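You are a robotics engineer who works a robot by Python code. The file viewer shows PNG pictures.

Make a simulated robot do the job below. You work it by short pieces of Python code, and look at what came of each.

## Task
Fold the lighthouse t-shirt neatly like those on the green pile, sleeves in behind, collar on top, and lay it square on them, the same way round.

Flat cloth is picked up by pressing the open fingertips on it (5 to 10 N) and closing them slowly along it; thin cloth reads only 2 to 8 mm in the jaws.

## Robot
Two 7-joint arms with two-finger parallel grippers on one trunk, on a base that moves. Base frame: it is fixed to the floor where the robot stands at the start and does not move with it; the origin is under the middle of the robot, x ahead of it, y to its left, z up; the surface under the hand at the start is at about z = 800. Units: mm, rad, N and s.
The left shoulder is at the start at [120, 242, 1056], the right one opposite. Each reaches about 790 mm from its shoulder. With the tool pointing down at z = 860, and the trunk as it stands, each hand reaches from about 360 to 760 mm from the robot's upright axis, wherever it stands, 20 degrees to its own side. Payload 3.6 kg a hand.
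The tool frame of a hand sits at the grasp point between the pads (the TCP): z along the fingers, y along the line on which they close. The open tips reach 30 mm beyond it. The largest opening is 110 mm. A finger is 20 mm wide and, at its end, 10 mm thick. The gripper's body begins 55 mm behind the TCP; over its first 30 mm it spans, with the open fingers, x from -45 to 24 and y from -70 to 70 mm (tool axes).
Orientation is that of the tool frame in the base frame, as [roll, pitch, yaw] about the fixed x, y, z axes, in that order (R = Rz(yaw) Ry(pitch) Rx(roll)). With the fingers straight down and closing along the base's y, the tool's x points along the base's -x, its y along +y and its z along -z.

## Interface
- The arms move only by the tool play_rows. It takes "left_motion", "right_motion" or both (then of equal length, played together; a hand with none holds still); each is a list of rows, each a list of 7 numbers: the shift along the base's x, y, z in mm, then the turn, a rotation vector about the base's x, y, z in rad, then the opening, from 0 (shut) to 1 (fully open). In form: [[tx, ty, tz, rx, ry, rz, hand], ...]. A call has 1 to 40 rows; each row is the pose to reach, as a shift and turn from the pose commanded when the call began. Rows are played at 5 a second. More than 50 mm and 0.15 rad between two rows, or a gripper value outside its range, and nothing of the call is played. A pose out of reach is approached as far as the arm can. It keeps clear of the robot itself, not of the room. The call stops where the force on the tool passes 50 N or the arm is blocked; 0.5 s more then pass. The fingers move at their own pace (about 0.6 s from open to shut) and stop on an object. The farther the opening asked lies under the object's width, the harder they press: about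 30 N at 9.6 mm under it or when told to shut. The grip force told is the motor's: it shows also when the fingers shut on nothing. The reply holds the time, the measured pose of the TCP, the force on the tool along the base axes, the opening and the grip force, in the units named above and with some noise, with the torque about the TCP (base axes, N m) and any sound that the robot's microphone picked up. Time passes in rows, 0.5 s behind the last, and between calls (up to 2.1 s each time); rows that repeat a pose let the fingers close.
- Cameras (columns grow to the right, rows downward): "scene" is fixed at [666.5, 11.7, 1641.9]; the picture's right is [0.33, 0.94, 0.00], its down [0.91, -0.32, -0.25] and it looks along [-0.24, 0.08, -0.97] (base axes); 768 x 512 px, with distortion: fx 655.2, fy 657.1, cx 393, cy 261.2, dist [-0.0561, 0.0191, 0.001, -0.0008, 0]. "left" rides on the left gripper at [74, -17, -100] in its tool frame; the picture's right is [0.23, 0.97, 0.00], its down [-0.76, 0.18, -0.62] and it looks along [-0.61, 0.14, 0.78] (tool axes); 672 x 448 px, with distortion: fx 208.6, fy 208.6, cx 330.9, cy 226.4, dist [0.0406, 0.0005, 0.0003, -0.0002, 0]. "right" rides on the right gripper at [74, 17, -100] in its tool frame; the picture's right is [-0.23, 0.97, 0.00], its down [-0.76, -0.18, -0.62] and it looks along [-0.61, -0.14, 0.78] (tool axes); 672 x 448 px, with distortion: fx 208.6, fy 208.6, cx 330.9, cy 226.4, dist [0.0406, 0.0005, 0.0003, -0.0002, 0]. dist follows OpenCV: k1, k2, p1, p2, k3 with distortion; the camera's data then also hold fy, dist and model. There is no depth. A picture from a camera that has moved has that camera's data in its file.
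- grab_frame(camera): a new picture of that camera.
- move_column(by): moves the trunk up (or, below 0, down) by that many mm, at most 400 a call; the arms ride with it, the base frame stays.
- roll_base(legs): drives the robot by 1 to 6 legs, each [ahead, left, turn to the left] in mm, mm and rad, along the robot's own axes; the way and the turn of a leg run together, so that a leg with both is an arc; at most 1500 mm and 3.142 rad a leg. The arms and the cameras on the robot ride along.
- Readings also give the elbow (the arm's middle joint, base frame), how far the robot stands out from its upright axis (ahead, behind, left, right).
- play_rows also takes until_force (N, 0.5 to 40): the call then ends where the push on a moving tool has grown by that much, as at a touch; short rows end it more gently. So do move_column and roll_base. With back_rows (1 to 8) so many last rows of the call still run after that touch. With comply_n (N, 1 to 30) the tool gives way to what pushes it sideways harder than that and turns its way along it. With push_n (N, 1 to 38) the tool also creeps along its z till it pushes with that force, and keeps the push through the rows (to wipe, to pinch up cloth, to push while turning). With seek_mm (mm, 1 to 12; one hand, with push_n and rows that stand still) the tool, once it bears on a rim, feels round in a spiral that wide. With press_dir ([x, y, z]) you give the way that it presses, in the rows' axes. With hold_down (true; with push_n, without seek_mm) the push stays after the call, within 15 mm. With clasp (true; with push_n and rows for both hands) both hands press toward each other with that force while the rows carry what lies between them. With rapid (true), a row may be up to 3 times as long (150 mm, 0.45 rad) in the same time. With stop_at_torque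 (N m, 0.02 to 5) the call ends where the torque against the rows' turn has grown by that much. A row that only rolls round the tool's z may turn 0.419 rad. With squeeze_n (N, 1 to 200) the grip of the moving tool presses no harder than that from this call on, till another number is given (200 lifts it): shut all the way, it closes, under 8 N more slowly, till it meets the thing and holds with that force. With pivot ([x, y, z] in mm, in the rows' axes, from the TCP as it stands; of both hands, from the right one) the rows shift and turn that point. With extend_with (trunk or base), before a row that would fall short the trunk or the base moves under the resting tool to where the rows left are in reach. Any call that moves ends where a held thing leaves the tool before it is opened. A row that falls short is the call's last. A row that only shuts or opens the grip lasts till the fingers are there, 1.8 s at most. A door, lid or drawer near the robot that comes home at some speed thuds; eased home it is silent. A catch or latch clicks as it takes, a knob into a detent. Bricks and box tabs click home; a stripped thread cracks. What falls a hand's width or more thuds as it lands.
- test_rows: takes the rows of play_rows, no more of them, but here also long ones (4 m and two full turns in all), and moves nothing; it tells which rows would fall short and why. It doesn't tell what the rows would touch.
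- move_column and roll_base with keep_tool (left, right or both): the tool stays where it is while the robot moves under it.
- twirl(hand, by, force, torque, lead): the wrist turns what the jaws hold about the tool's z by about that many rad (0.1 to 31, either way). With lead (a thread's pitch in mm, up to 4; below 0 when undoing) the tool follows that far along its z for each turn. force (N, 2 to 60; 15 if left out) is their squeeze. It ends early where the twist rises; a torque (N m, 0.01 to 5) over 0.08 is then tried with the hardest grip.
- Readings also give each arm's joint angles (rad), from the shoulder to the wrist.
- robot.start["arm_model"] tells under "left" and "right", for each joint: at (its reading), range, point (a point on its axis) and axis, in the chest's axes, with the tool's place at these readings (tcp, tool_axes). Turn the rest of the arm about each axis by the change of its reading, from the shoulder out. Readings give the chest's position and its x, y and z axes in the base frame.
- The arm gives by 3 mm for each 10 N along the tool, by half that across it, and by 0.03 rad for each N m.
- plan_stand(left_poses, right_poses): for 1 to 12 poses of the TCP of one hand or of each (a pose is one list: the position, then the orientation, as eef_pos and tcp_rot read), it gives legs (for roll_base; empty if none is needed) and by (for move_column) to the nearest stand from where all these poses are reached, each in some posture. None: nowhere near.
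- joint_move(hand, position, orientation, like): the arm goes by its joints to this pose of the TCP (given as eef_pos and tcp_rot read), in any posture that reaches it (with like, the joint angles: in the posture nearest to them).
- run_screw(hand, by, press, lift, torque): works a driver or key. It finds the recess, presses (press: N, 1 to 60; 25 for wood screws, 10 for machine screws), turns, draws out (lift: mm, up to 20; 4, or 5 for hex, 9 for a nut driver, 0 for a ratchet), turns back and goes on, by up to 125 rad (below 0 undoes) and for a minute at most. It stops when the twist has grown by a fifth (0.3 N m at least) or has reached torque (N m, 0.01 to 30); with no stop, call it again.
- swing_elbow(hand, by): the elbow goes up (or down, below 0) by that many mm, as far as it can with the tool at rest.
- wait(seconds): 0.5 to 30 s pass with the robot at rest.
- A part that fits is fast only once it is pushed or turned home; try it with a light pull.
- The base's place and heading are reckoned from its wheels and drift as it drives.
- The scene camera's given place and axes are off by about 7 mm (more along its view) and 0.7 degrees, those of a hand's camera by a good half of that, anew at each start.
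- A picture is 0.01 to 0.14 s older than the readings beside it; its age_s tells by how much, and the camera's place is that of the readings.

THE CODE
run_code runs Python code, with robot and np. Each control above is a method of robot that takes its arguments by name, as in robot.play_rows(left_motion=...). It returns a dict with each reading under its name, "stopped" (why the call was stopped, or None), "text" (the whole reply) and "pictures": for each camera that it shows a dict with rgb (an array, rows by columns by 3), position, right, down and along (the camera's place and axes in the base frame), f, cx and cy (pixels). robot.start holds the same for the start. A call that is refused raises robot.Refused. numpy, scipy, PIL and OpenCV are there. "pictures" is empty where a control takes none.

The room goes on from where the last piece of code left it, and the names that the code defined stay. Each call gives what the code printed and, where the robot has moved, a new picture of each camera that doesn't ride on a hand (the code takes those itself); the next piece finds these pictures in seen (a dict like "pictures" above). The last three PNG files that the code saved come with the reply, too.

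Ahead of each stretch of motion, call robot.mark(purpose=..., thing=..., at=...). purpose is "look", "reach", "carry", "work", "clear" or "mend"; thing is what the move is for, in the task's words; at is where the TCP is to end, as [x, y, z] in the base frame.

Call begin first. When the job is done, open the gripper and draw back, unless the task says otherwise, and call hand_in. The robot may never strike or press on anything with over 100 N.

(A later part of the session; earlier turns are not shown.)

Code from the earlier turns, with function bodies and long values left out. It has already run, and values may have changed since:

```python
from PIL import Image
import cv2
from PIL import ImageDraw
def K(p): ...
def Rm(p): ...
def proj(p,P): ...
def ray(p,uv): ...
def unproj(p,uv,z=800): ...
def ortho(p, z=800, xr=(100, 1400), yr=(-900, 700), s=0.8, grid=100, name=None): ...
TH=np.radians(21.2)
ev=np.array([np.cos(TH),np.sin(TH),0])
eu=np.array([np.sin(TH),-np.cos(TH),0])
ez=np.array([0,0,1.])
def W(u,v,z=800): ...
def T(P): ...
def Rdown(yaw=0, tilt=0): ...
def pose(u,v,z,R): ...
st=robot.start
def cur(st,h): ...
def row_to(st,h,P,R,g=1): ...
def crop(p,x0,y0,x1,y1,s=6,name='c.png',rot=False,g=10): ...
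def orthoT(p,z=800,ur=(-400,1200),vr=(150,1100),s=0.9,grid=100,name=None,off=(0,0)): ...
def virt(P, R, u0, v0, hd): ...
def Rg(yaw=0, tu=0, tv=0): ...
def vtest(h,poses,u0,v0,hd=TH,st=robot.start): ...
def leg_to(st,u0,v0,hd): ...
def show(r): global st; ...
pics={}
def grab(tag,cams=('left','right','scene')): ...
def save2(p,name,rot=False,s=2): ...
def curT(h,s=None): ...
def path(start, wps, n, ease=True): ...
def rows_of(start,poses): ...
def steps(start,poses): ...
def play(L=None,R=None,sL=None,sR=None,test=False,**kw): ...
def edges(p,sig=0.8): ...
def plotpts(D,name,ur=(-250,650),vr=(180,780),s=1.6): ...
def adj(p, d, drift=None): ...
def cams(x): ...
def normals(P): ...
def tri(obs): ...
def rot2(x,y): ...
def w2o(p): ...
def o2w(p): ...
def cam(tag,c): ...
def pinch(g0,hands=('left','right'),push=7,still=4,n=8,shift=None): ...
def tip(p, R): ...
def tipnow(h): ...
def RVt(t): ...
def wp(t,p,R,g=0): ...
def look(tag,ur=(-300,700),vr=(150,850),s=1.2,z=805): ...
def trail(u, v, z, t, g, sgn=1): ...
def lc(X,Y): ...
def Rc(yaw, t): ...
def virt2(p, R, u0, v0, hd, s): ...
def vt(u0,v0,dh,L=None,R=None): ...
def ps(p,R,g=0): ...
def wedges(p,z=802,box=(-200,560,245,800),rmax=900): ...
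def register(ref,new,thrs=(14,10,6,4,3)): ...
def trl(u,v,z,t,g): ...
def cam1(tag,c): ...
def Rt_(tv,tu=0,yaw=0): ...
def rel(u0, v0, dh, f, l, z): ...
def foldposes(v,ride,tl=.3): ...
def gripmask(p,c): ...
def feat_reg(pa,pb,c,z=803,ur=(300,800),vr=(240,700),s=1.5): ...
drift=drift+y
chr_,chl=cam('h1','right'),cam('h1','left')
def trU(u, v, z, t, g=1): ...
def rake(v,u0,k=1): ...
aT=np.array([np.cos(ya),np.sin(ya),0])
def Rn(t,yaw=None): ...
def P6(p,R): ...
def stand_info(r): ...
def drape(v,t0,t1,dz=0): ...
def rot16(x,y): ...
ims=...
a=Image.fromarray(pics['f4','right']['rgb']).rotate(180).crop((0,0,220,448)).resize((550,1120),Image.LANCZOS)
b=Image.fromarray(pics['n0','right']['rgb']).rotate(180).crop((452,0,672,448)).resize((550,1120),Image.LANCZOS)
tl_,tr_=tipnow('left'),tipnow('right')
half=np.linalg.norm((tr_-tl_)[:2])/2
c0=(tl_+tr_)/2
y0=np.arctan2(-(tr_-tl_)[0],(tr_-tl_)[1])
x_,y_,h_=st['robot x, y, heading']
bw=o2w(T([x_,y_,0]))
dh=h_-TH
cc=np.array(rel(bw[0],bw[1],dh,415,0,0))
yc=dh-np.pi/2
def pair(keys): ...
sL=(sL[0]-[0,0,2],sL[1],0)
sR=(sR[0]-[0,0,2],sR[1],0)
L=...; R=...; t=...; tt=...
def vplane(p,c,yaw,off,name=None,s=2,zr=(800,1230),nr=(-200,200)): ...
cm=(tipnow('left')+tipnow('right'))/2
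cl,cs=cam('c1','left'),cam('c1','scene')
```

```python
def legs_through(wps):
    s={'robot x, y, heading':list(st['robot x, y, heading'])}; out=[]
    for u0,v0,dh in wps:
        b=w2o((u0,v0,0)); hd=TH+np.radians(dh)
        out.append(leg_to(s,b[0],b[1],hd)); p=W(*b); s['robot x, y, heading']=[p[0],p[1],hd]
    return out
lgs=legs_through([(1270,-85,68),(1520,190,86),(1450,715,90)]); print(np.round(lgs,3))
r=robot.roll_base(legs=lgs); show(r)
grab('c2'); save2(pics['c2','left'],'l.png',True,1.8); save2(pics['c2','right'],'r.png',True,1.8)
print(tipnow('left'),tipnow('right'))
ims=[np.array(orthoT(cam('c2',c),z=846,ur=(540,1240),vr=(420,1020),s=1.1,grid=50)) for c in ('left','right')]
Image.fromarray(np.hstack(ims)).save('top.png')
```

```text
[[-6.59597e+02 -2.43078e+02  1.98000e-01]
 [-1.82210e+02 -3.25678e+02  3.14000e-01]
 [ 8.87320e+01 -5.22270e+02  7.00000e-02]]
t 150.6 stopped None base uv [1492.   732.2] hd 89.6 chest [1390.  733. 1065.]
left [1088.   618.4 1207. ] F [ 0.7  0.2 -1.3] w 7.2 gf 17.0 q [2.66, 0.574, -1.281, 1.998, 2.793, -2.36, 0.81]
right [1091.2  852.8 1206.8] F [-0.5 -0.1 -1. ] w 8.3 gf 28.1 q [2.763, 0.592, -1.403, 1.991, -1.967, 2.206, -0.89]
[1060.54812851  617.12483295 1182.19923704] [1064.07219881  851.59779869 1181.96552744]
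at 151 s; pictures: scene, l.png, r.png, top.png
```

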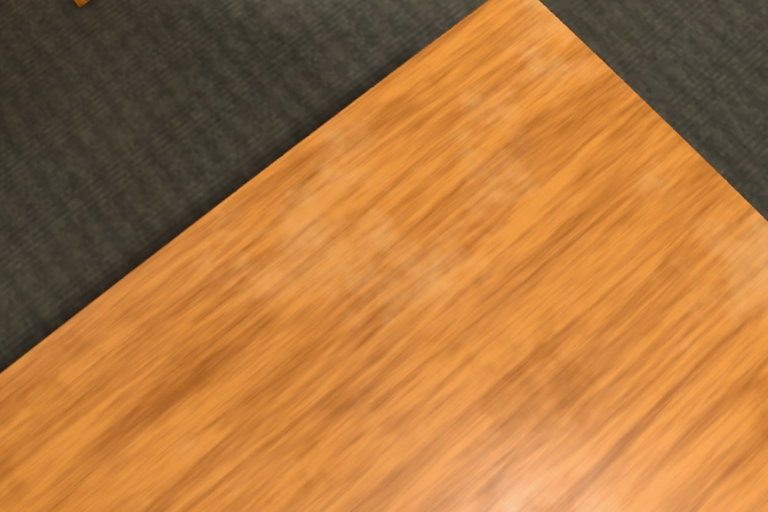

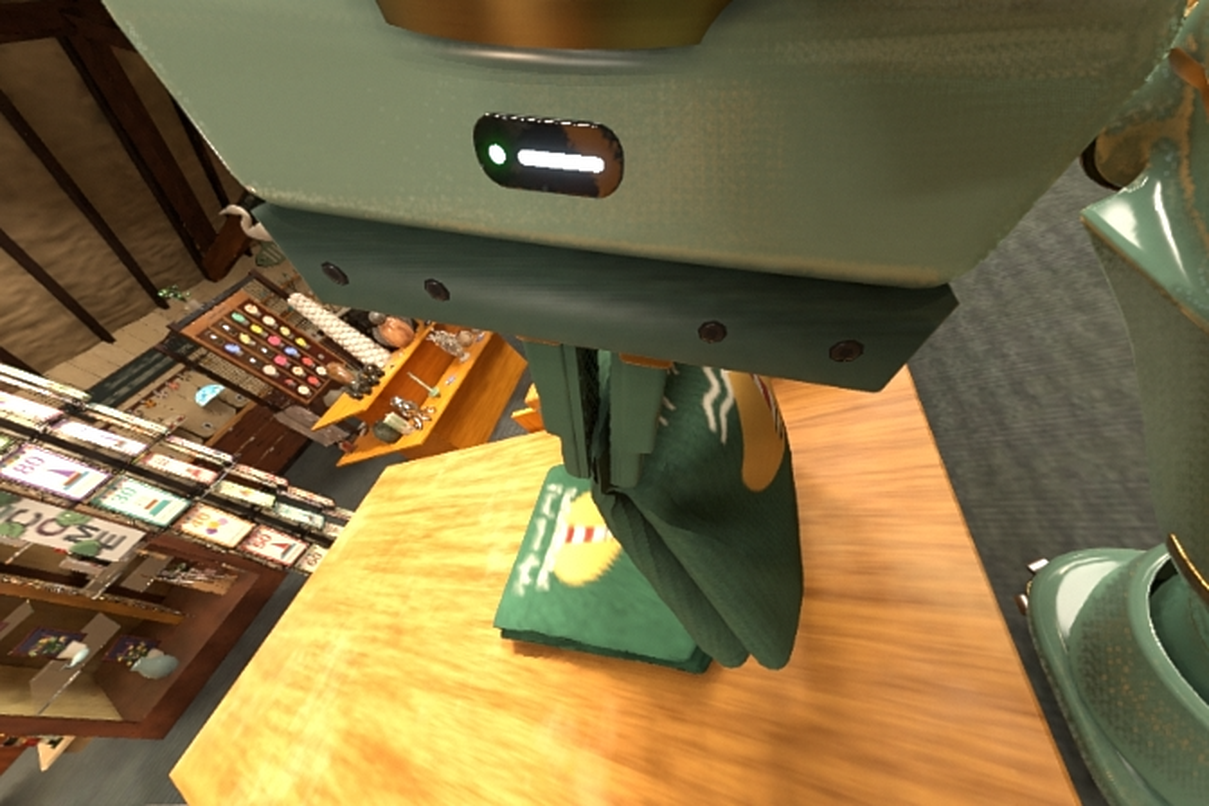

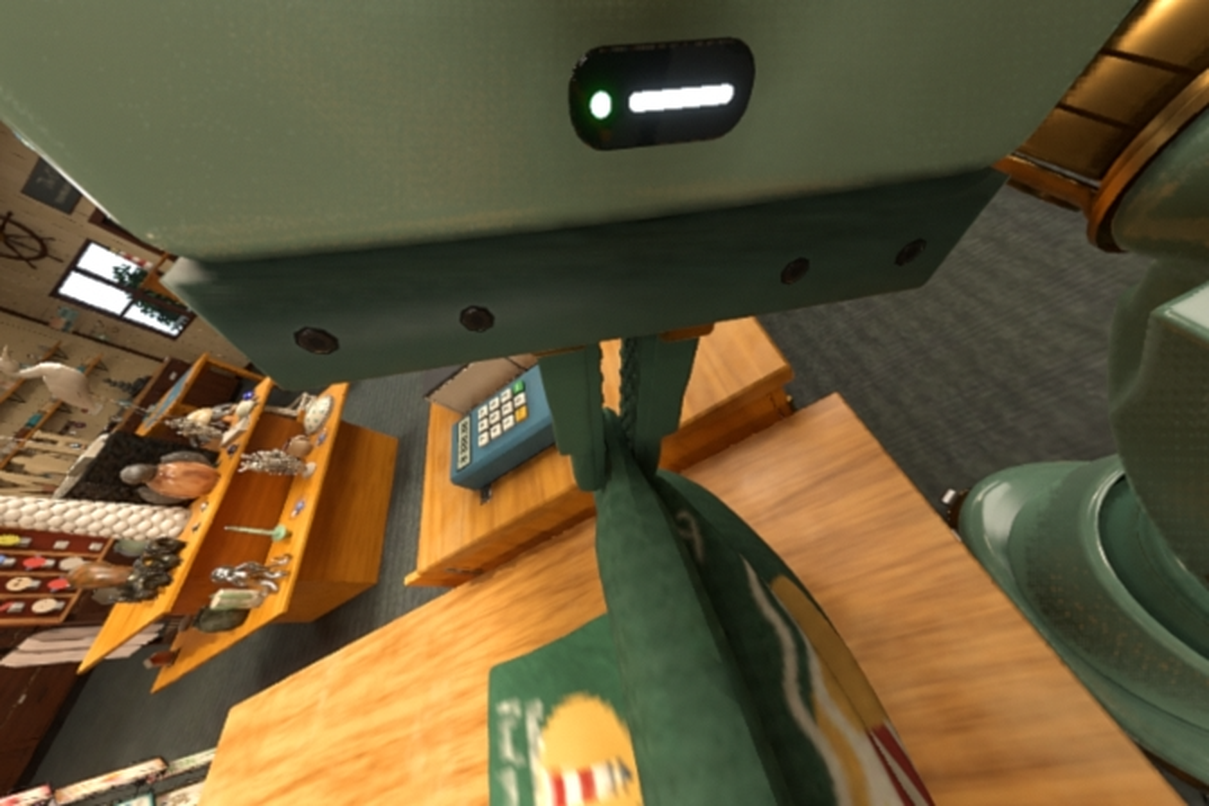

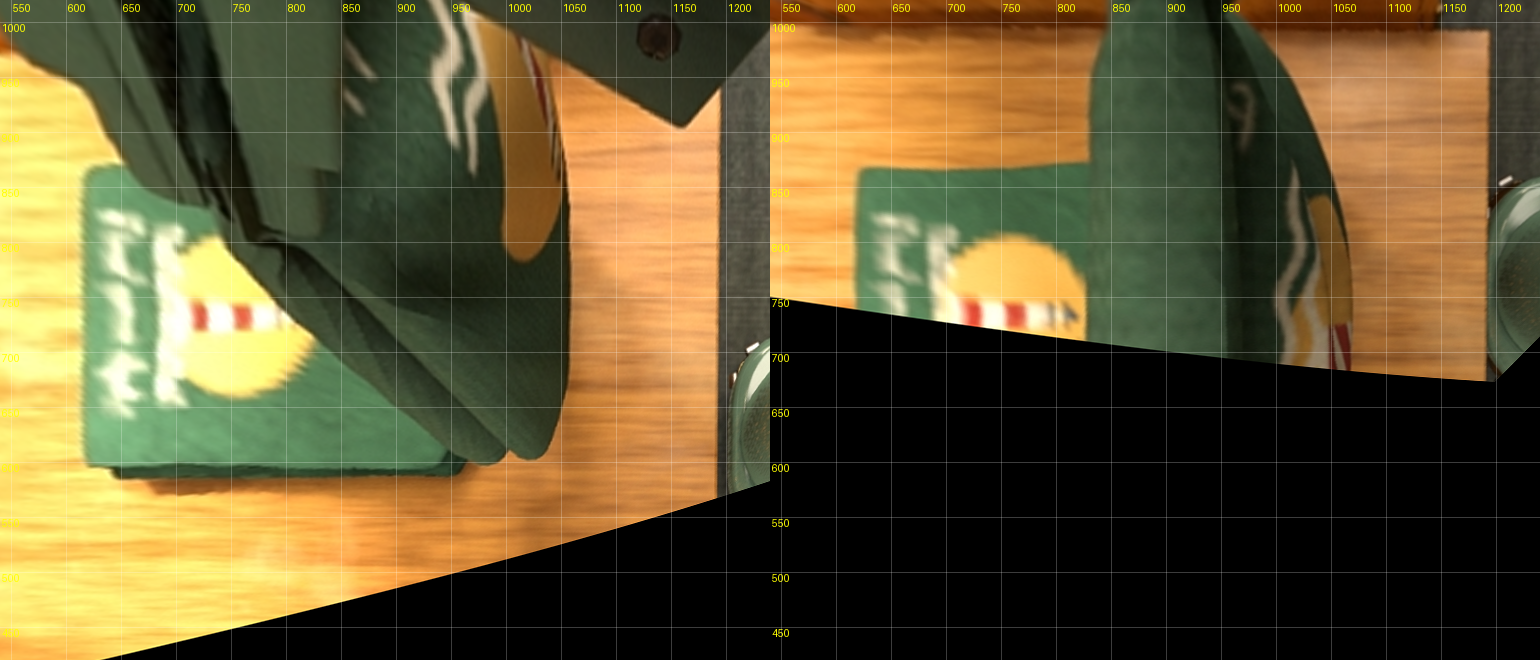

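```python
drift[0]-=23; drift[1]-=13
ims=[np.array(orthoT(cam('c2',c),z=846,ur=(560,1000),vr=(540,920),s=1.7,grid=20)) for c in ('left','right')]
Image.fromarray(np.hstack(ims)).save('c1.png')
tl_,tr_=tipnow('left'),tipnow('right'); half=np.linalg.norm((tr_-tl_)[:2])/2; c0=(tl_+tr_)/2; print(half,c0)
x_,y_,h_=st['robot x, y, heading']; bw=o2w(T([x_,y_,0])); print('base',bw)
yp=np.radians(1.0)
def vc(u): return 719.5+(u-600)*.013
def drapekeys(t1): return [(.14,(915,vc(915),1135),yp,.58),(.32,(858,vc(858),1099),yp,.52),(.58,(778,vc(778),1010),yp,.42),(.8,(700,vc(700),925),yp,.33),(.92,(660,vc(660),883),yp,t1),(1,(634,vc(634),870),yp,t1)]
for t1 in (.2,.27,.33):
    Lw,Rw=pair([(0,(969,vc(969),1137),yp,.6)]+drapekeys(t1)+[(0,(626,720,867),yp,t1)])
    print(t1,vt(1388,718,h_-TH,[w[1:] for w in Lw],[w[1:] for w in Rw]))
```

```text
117.24972359854964 [1039.31016366  721.36131582 1182.08238224]
base [1458.51768396  717.41373347    0.        ]
0.2 left hand would fall short: row 8 (row 8: the arm is stretched; short by 4.0 mm and 0.0 rad; the last pose is in reach with the trunk moved by -50.0 mm; with extend_with the robot looks for a place from which the rows are in reach)
right hand would fall short: row 7, 8 (row 7: the arm is stretched; short by 7.0 mm and 0.0 rad; the last pose is in reach with the trunk moved by -50.0 mm; with extend_with the robot looks for a place from which the rows are in reach)
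0.27 every row is in reach
0.33 every row is in reach
at 152 s; pictures: scene, c1.png
```

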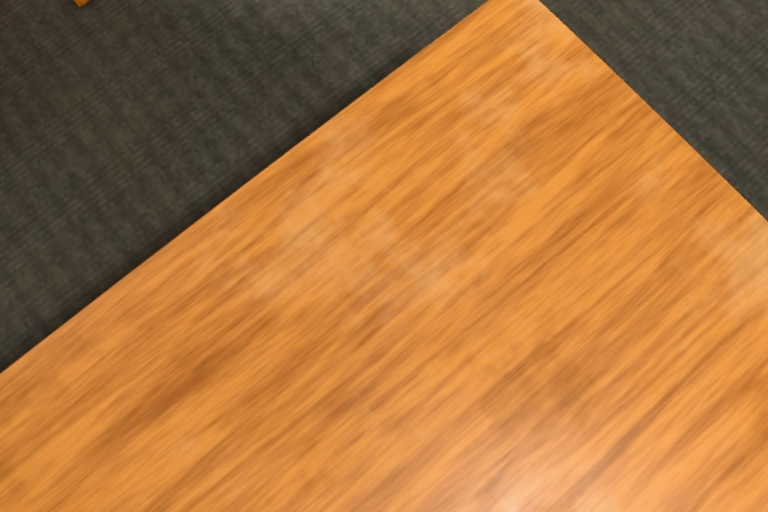

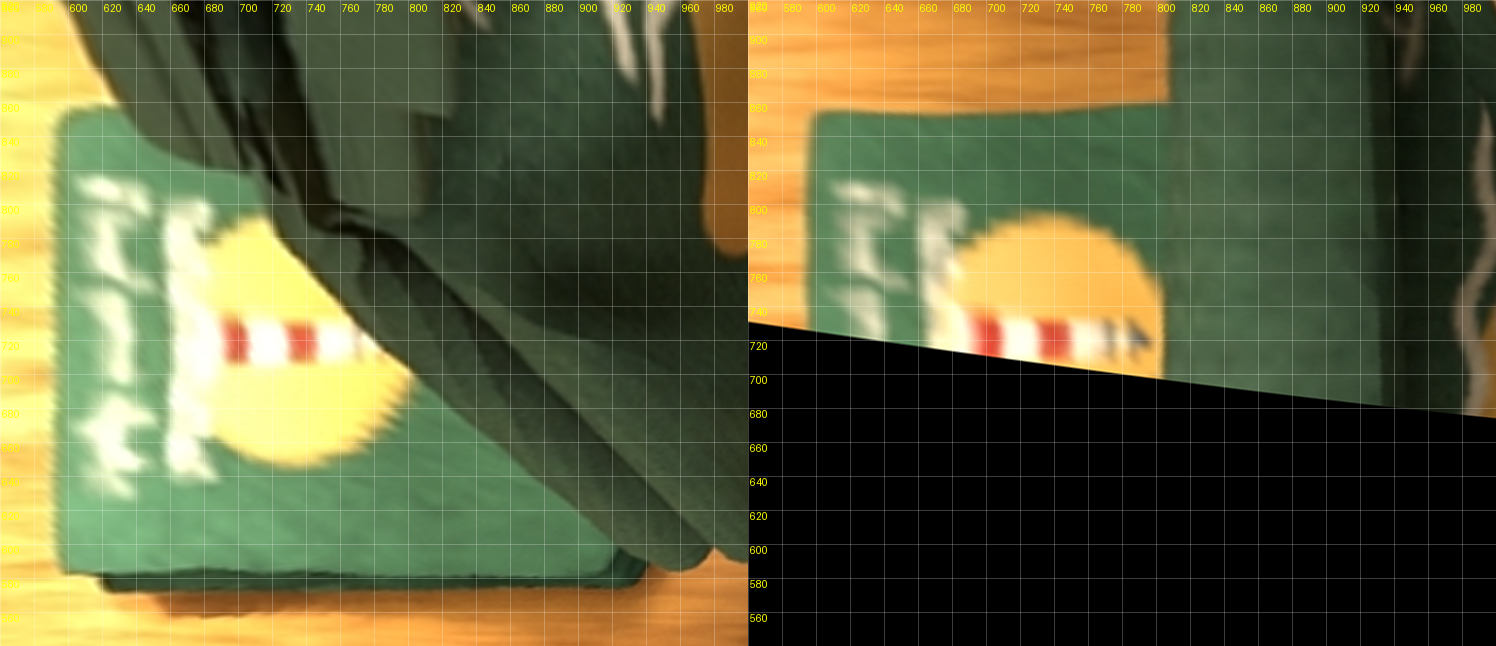

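```python
import inspect
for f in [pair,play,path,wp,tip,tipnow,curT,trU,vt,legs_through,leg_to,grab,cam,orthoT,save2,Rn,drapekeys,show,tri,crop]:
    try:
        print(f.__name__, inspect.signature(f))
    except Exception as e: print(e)
print(tipnow('left'),tipnow('right'),T(tipnow('left')),T(tipnow('right')))
print({k:v for k,v in st.items() if k not in('pictures','text')})
grab('n0')
print(pics['n0'].keys() if isinstance(pics.get('n0'),dict) else type(pics.get('n0')), list(pics.keys())[-5:])
```

```text
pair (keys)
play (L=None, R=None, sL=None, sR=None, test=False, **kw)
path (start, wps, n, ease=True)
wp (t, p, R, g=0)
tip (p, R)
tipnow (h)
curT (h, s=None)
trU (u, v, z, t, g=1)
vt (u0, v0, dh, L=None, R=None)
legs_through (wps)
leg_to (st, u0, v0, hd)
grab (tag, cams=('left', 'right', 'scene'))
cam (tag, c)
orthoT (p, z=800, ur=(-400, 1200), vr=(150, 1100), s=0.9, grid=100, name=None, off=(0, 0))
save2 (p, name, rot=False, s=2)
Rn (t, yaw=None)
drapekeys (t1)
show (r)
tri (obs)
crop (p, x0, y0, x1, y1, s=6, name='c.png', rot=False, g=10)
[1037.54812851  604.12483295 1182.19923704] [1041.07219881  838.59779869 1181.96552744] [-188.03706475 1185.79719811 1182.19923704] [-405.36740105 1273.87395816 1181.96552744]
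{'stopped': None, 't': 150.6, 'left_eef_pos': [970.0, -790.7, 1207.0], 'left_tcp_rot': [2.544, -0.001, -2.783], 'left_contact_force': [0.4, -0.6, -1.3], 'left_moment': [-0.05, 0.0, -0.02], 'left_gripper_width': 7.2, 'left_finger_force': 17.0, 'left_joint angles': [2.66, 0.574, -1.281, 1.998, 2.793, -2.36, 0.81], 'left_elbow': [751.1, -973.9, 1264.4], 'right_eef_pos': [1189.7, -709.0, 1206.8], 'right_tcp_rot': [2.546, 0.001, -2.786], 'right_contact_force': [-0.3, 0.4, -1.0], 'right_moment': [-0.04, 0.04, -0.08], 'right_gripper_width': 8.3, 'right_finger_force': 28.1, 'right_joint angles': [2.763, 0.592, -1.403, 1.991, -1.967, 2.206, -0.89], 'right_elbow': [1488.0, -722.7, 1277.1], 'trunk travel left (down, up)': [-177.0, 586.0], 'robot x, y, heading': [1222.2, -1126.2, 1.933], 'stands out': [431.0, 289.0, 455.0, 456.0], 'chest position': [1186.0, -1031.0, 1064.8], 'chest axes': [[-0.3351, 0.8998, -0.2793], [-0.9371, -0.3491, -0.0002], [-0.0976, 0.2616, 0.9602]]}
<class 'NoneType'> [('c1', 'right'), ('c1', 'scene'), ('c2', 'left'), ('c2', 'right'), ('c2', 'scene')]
at 152 s; pictures: none, as the robot has not moved
```

```python
save2(pics[('n0','left')],'l.png',False,2); save2(pics[('n0','right')],'r.png',False,2); save2(pics[('n0','scene')],'s.png',False,1)
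import dis
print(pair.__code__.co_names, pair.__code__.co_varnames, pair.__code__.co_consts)
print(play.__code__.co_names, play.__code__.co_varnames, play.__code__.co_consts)
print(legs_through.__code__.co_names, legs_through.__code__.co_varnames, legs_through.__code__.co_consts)
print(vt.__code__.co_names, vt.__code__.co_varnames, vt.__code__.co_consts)
print(drift,yp,half)
print(legs_through([(1388,719,89.6)]))
```

```text
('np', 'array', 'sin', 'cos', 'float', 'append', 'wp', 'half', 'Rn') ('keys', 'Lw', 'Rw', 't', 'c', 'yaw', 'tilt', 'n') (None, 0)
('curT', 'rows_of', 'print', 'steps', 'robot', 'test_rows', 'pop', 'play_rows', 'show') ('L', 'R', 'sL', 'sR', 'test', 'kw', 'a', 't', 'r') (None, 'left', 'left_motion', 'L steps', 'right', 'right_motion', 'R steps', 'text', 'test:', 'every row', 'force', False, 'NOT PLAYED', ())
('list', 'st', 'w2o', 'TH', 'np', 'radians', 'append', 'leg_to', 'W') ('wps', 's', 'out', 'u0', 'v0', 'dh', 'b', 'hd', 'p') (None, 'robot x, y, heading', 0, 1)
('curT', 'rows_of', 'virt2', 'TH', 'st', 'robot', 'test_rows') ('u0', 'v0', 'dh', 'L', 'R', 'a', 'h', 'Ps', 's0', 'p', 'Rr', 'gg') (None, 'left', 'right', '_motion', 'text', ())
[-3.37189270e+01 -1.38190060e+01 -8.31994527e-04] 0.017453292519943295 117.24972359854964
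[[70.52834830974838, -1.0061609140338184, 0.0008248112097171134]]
at 152 s; pictures: l.png, r.png, s.png
```

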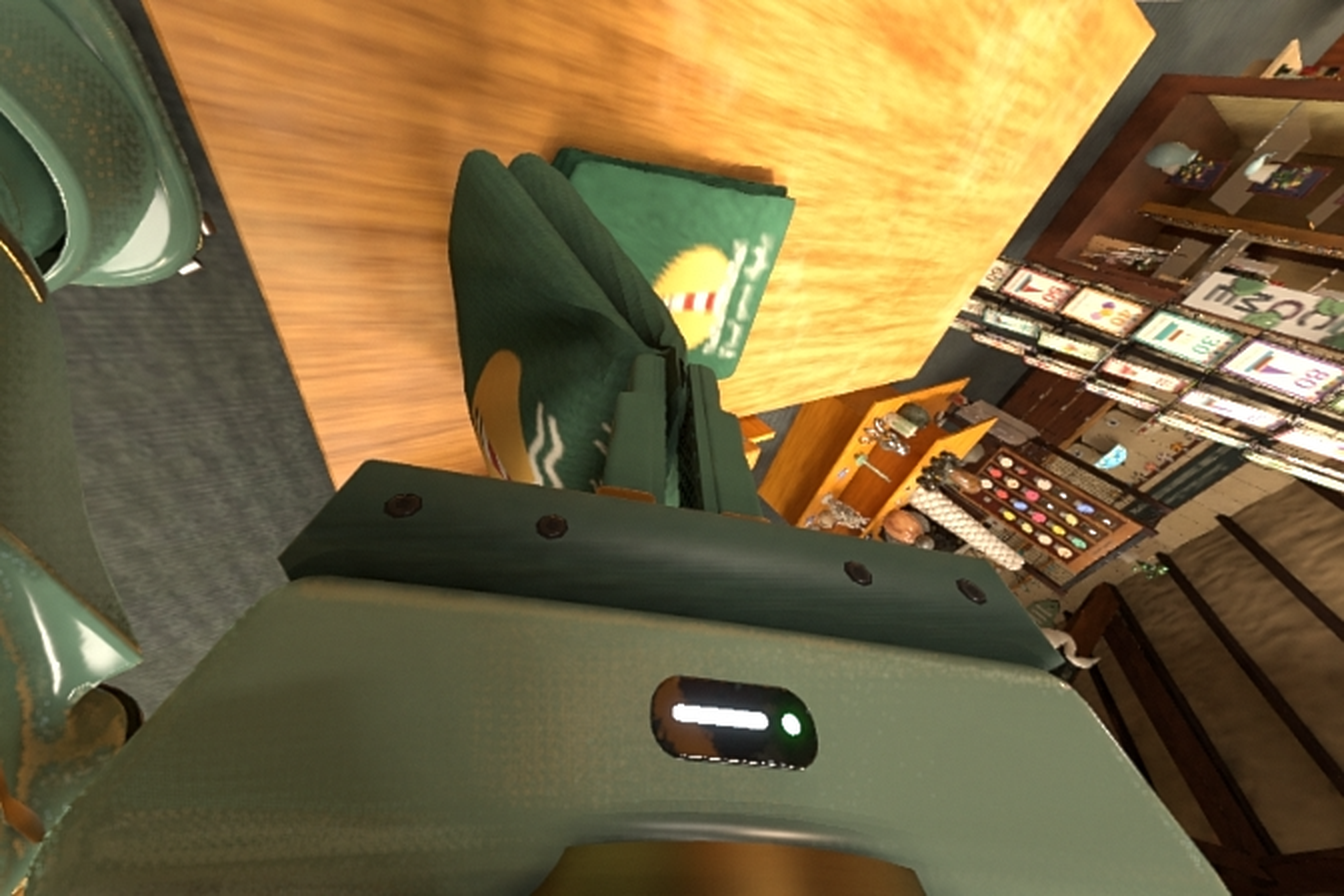

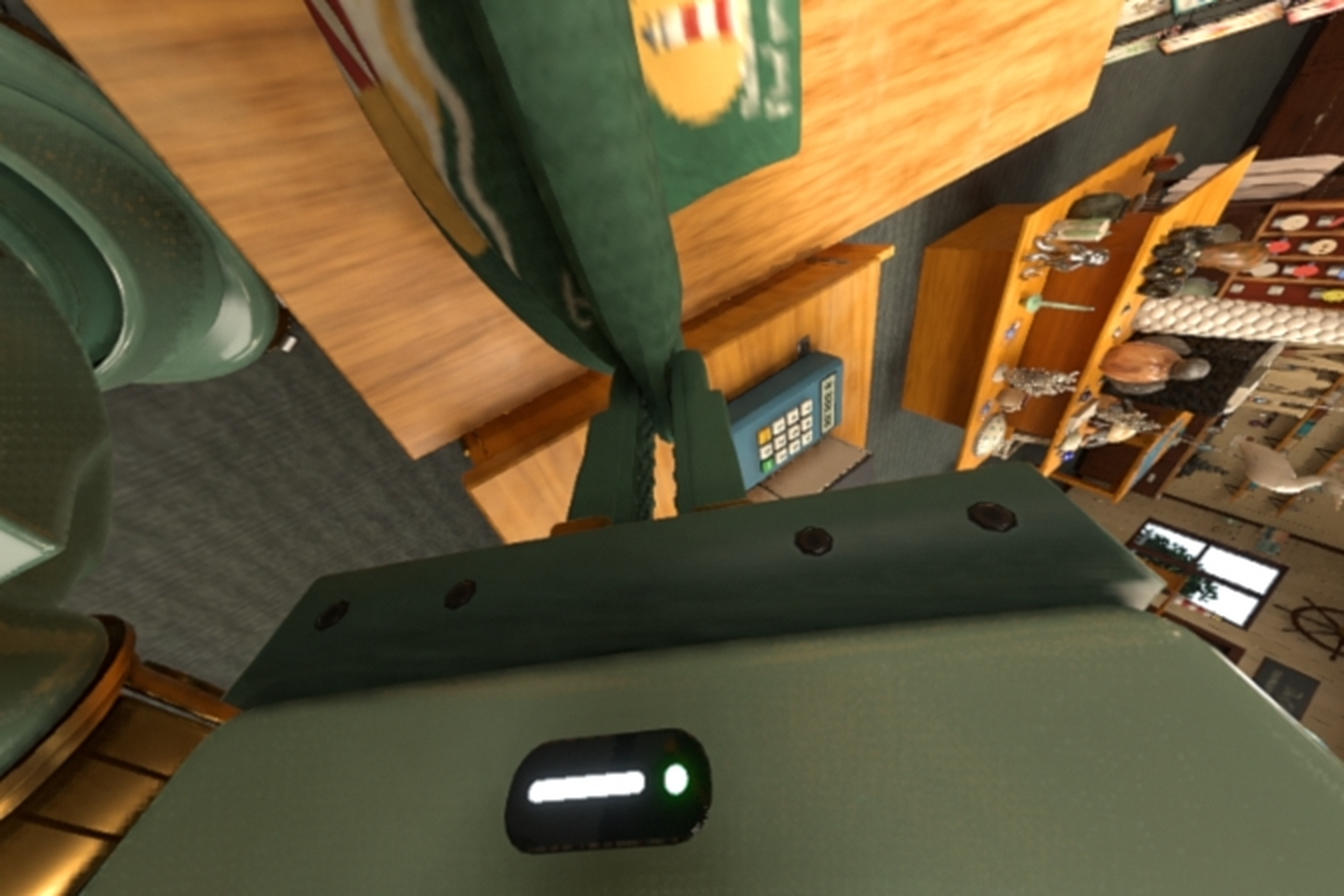

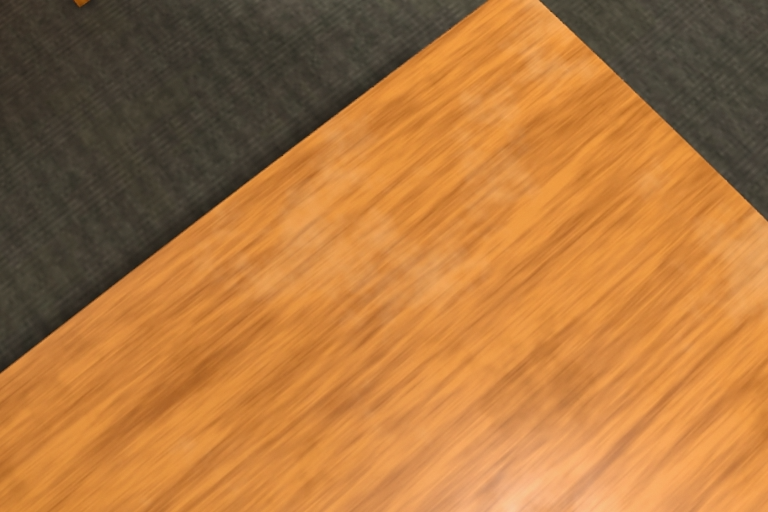

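```python
c=cam('n0','left')
print({k:(np.round(v,3) if k!='rgb' else v.shape) for k,v in c.items() if k in('position','right','down','along','f','cx','cy','rgb')})
import cv2
def ray(c,x,y):
    K=np.array([[c['f'],0,c['cx']],[0,c.get('fy',c['f']),c['cy']],[0,0,1.]])
    n=cv2.undistortPoints(np.array([[[x,y]]],float),K,np.array(c['dist'],float))[0,0]
    d=np.array(c['right'])*n[0]+np.array(c['down'])*n[1]+np.array(c['along'])
    return np.array(c['position'],float),d
def hitz(c,x,y,z):
    o,d=ray(c,x,y); return T(o+d*(z-o[2])/d[2])
for z in (850,865,880):
    print(z,[np.round(hitz(c,x/2,y/2,z)) for x,y in [(480,152),(530,154),(795,199),(580,160)]])
```

```text
{'position': array([ 900.704, -861.408, 1284.427]), 'right': array([-0.492,  0.678,  0.547]), 'down': array([0.785, 0.073, 0.615]), 'along': array([ 0.377,  0.731, -0.568]), 'f': np.float64(208.6), 'cx': np.float64(330.9), 'cy': np.float64(226.4), 'rgb': (448, 672, 3)}
850 [array([1004.,  590.,  850.]), array([963., 584., 850.]), array([601., 583., 850.]), array([915., 582., 850.])]
865 [array([1008.,  587.,  865.]), array([968., 582., 865.]), array([619., 581., 865.]), array([923., 580., 865.])]
880 [array([1013.,  585.,  880.]), array([974., 580., 880.]), array([638., 579., 880.]), array([930., 578., 880.])]
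at 152 s; pictures: none, as the robot has not moved
```

```python
robot.mark(purpose='carry',thing='folded lighthouse t-shirt, onto the green pile',at=[float(x) for x in w2o(W(650,720,890))])
sL=(curT('left')[0],curT('left')[1],0); sR=(curT('right')[0],curT('right')[1],0)
Lw,Rw=pair([(1,(1036,724,1138),yp,0.6)])
L=path(sL,Lw,5); R=path(sR,Rw,5)
r=play(L,R,sL,sR)
print(tipnow('left'),tipnow('right'))
grab('n1')
save2(pics[('n1','left')],'l.png',False,2)
```

```text
L steps (np.float64(11.2), 0.007)
R steps (np.float64(11.3), 0.008)
test: every row is in reach
t 153.1 stopped None base uv [1491.9  732.1] hd 89.6 chest [1390.  733. 1065.]
left [1088.6  624.  1164.6] F [-0.4  0.1 -0.9] w 7.1 gf 17.5 q [2.599, 0.581, -1.304, 2.135, 2.69, -2.278, 0.885]
right [1083.9  856.3 1165.6] F [-0.5  0.2 -1. ] w 8.3 gf 28.1 q [2.663, 0.637, -1.391, 2.133, -1.995, 2.128, -0.796]
["left joints allow a turn about the tool's z of: [4.014, -2.443]", "right joints allow a turn about the tool's z of: [4.189, -2.269]"]
[1038.0521293   609.264354   1139.90099756] [1033.64003704  841.59387843 1140.83308299]
at 153 s; pictures: scene, l.png
```

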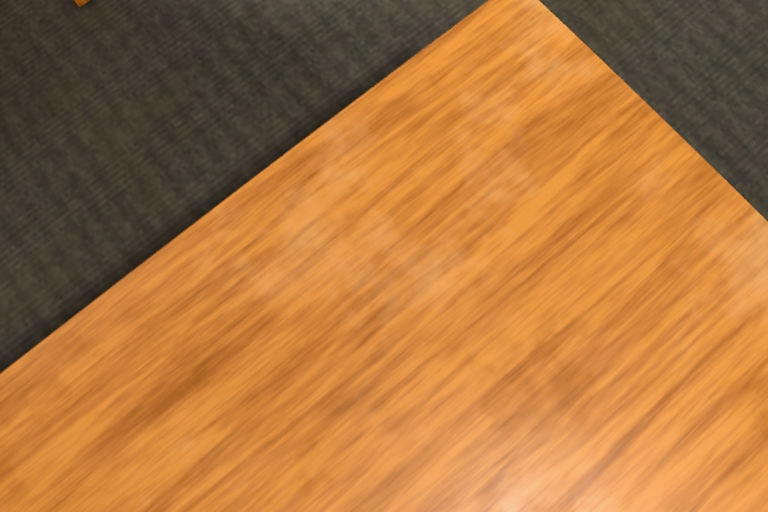

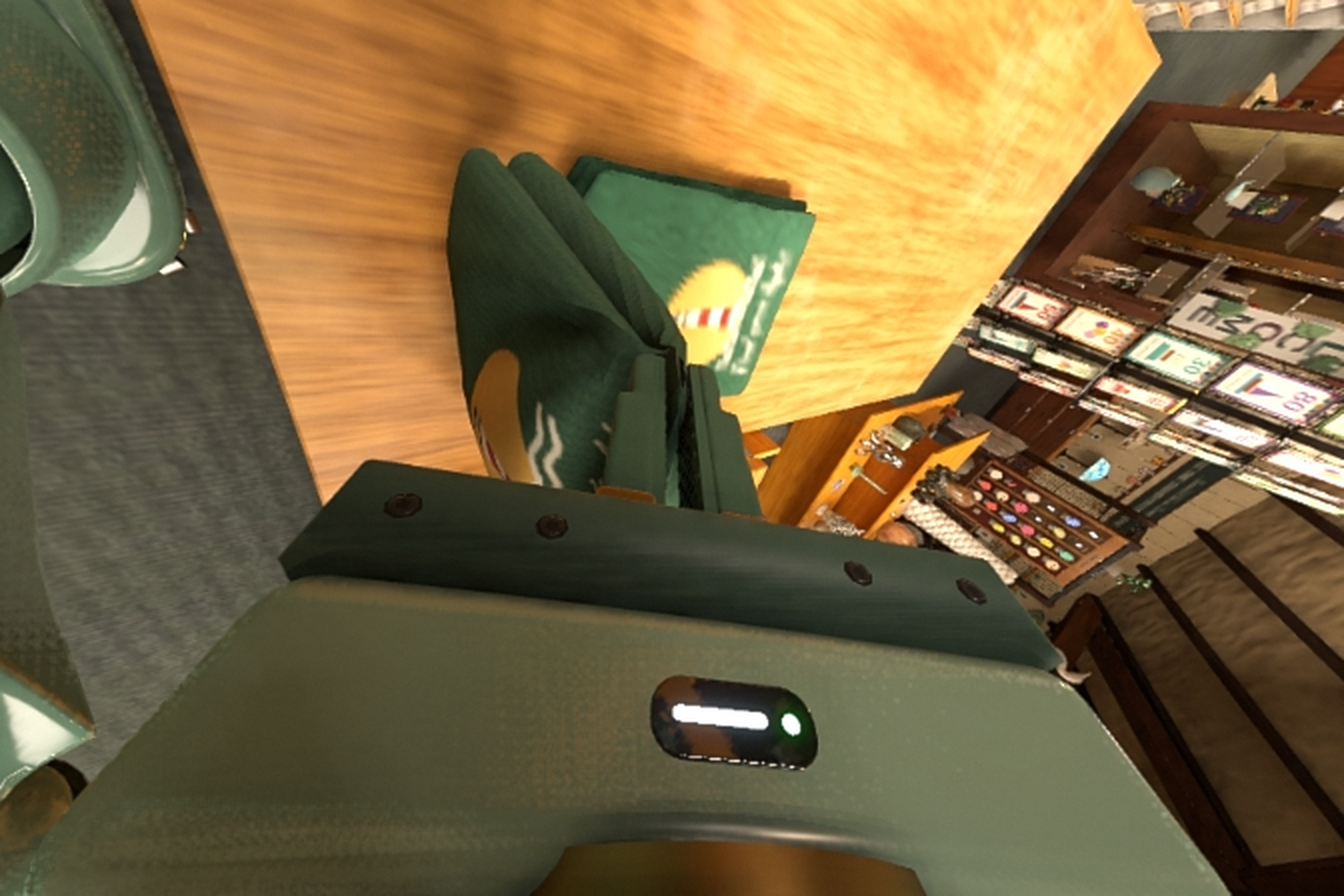

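```python
legs=legs_through([(1389,717.5,89.6)]); print(legs)
r=robot.roll_base(legs=[[69.5,0,0]]); show(r)
print(tipnow('left'),tipnow('right'))
grab('n2')
save2(pics[('n2','left')],'l.png',False,2); save2(pics[('n2','right')],'r.png',False,2)
orthoT(cam('n2','left'),z=846,ur=(500,1100),vr=(480,960),s=2,grid=50,name='o.png')
```

```text
[[69.4805715340137, 0.3920655501922057, 0.0008248112097171134]]
t 157.1 stopped stopped in leg 1: the robot was blocked (the scanner: something stands in the base's way); the commanded pose is now the measured one base uv [1430.   729.6] hd 89.2 chest [1329.  734. 1064.]
left [1029.5  624.9 1164.8] F [-0.3  0.8 -0.6] w 7.2 gf 17.0 q [2.599, 0.583, -1.302, 2.136, 2.69, -2.278, 0.883]
right [1023.   856.8 1165.1] F [-0.5 -0.9 -0.6] w 8.3 gf 28.4 q [2.662, 0.637, -1.391, 2.133, -1.995, 2.128, -0.794]
['stops so far: 1', "stopped in leg 1: the robot was blocked (the scanner: something stands in the base's way); the commanded pose is now the measured one"]
[ 978.98887404  610.23485789 1140.10099756] [ 972.71190242  842.10251873 1140.31616622]
at 157 s; pictures: scene, l.png, r.png, o.png
```

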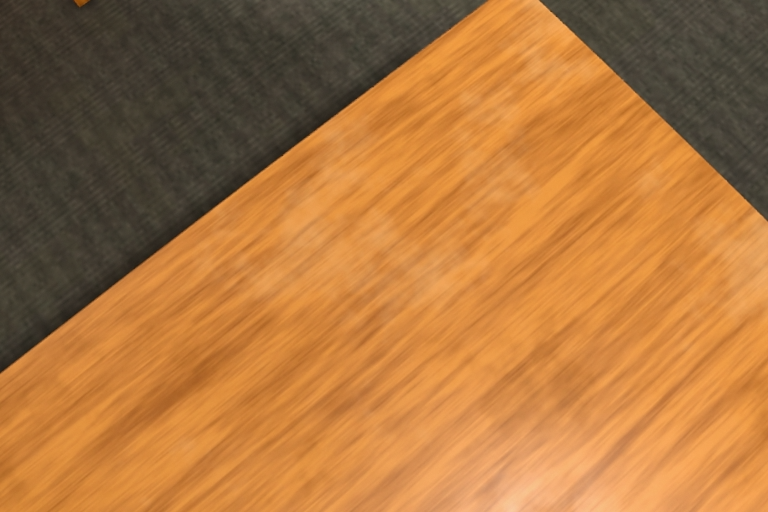

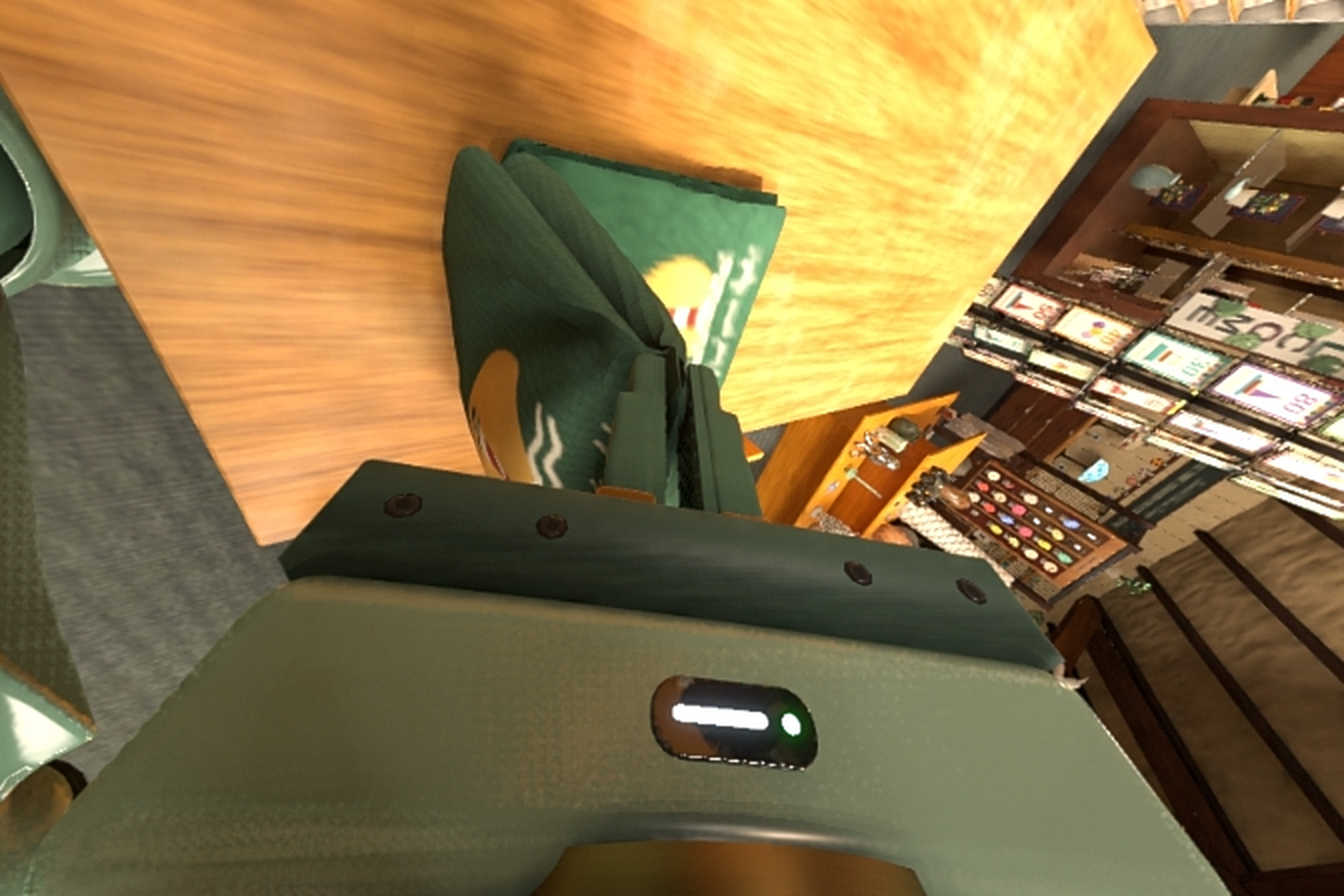

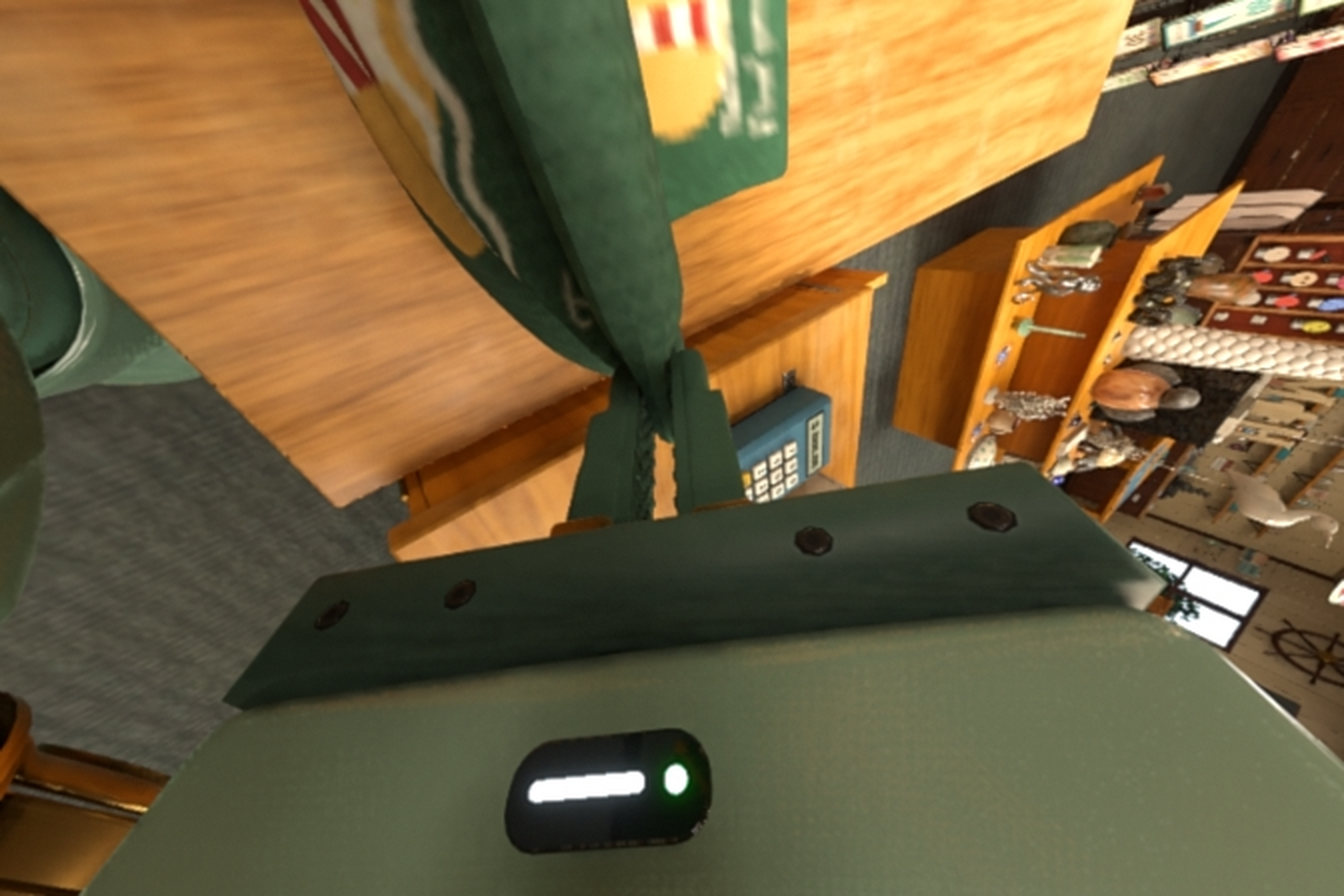

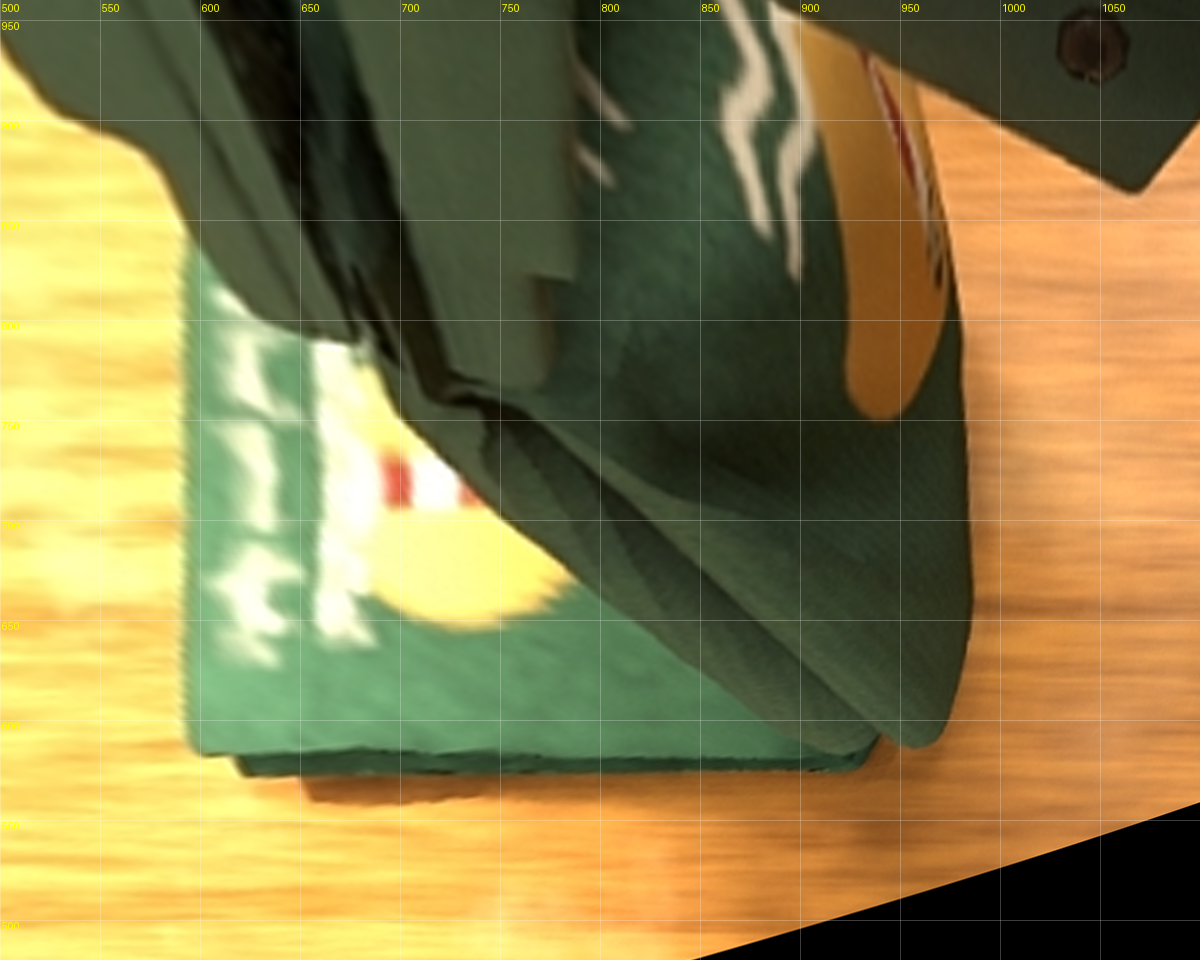

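```python
sL=(curT('left')[0],curT('left')[1],0); sR=(curT('right')[0],curT('right')[1],0)
def tst(keys,n=24):
    Lw,Rw=pair(keys)
    L=path(sL,Lw,n); R=path(sR,Rw,n)
    a={'left_motion':rows_of(sL,L) if False else None}
    return L,R
print(drapekeys(0.3))
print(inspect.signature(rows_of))
for t1 in (0.28,0.32,0.36,0.4):
    keys=drapekeys(t1)
    keys=keys[:-1]+[(1,(625,720,865),yp,t1)]
    L,R=tst(keys,26)
    print(t1); play(L,R,sL,sR,test=True)
```

```text
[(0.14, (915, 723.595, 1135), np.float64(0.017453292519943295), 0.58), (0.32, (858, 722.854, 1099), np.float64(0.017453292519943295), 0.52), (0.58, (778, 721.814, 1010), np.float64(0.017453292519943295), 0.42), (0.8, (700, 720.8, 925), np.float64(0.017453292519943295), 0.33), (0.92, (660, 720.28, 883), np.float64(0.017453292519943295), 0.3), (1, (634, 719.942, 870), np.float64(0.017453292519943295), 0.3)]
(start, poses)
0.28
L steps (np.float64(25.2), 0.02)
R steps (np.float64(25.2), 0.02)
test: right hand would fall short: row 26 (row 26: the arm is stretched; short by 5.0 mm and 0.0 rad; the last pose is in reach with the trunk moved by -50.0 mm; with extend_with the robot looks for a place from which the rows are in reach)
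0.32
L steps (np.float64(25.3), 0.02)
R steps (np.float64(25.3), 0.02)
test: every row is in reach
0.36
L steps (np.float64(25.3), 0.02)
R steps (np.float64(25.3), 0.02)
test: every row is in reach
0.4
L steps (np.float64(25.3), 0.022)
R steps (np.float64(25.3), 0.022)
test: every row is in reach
at 157 s; pictures: scene
```

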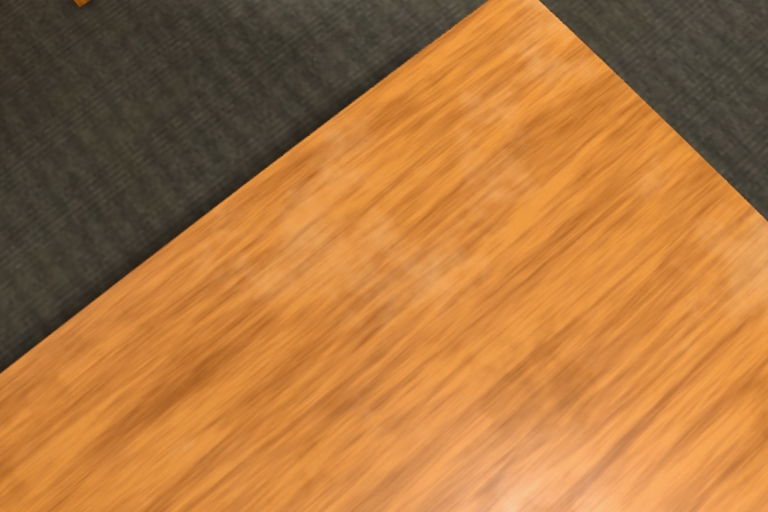

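```python
keys=[(.16,(915,vc(915),1135),yp,.58),(.35,(858,vc(858),1099),yp,.52),(.62,(778,vc(778),1010),yp,.43),(.85,(700,vc(700),925),yp,.35),(1,(650,vc(650),878),yp,.32)]
Lw,Rw=pair(keys)
L=path(sL,Lw,24); R=path(sR,Rw,24)
r=play(L,R,sL,sR)
print(tipnow('left'),tipnow('right'))
grab('n3')
save2(pics[('n3','left')],'l.png',False,2); save2(pics[('n3','right')],'r.png',False,2)
orthoT(cam('n3','left'),z=860,ur=(500,1100),vr=(480,960),s=2,grid=50,name='o.png')
```

```text
L steps (np.float64(25.5), 0.018)
R steps (np.float64(25.5), 0.018)
test: every row is in reach
t 162.8 stopped None base uv [1430.   729.6] hd 89.2 chest [1329.  734. 1065.]
left [692.6 617.9 906.2] F [0.6 0.3 0.4] w 7.2 gf 17.2 q [1.71, 0.154, -1.084, 0.853, 1.569, -1.894, -0.342]
right [692.9 852.4 906.5] F [ 0.8 -0.5  3.1] w 8.6 gf 29.3 q [1.953, 0.166, -1.693, 0.824, -2.075, 1.545, -1.372]
["left joints allow a turn about the tool's z of: [2.618, -3.316]", "right joints allow a turn about the tool's z of: [4.538, -1.571]", 'stops so far: 1']
[649.67635287 603.70754587 877.71915266] [650.0357881  838.11434158 878.0665927 ]
at 163 s; pictures: scene, l.png, r.png, o.png
```

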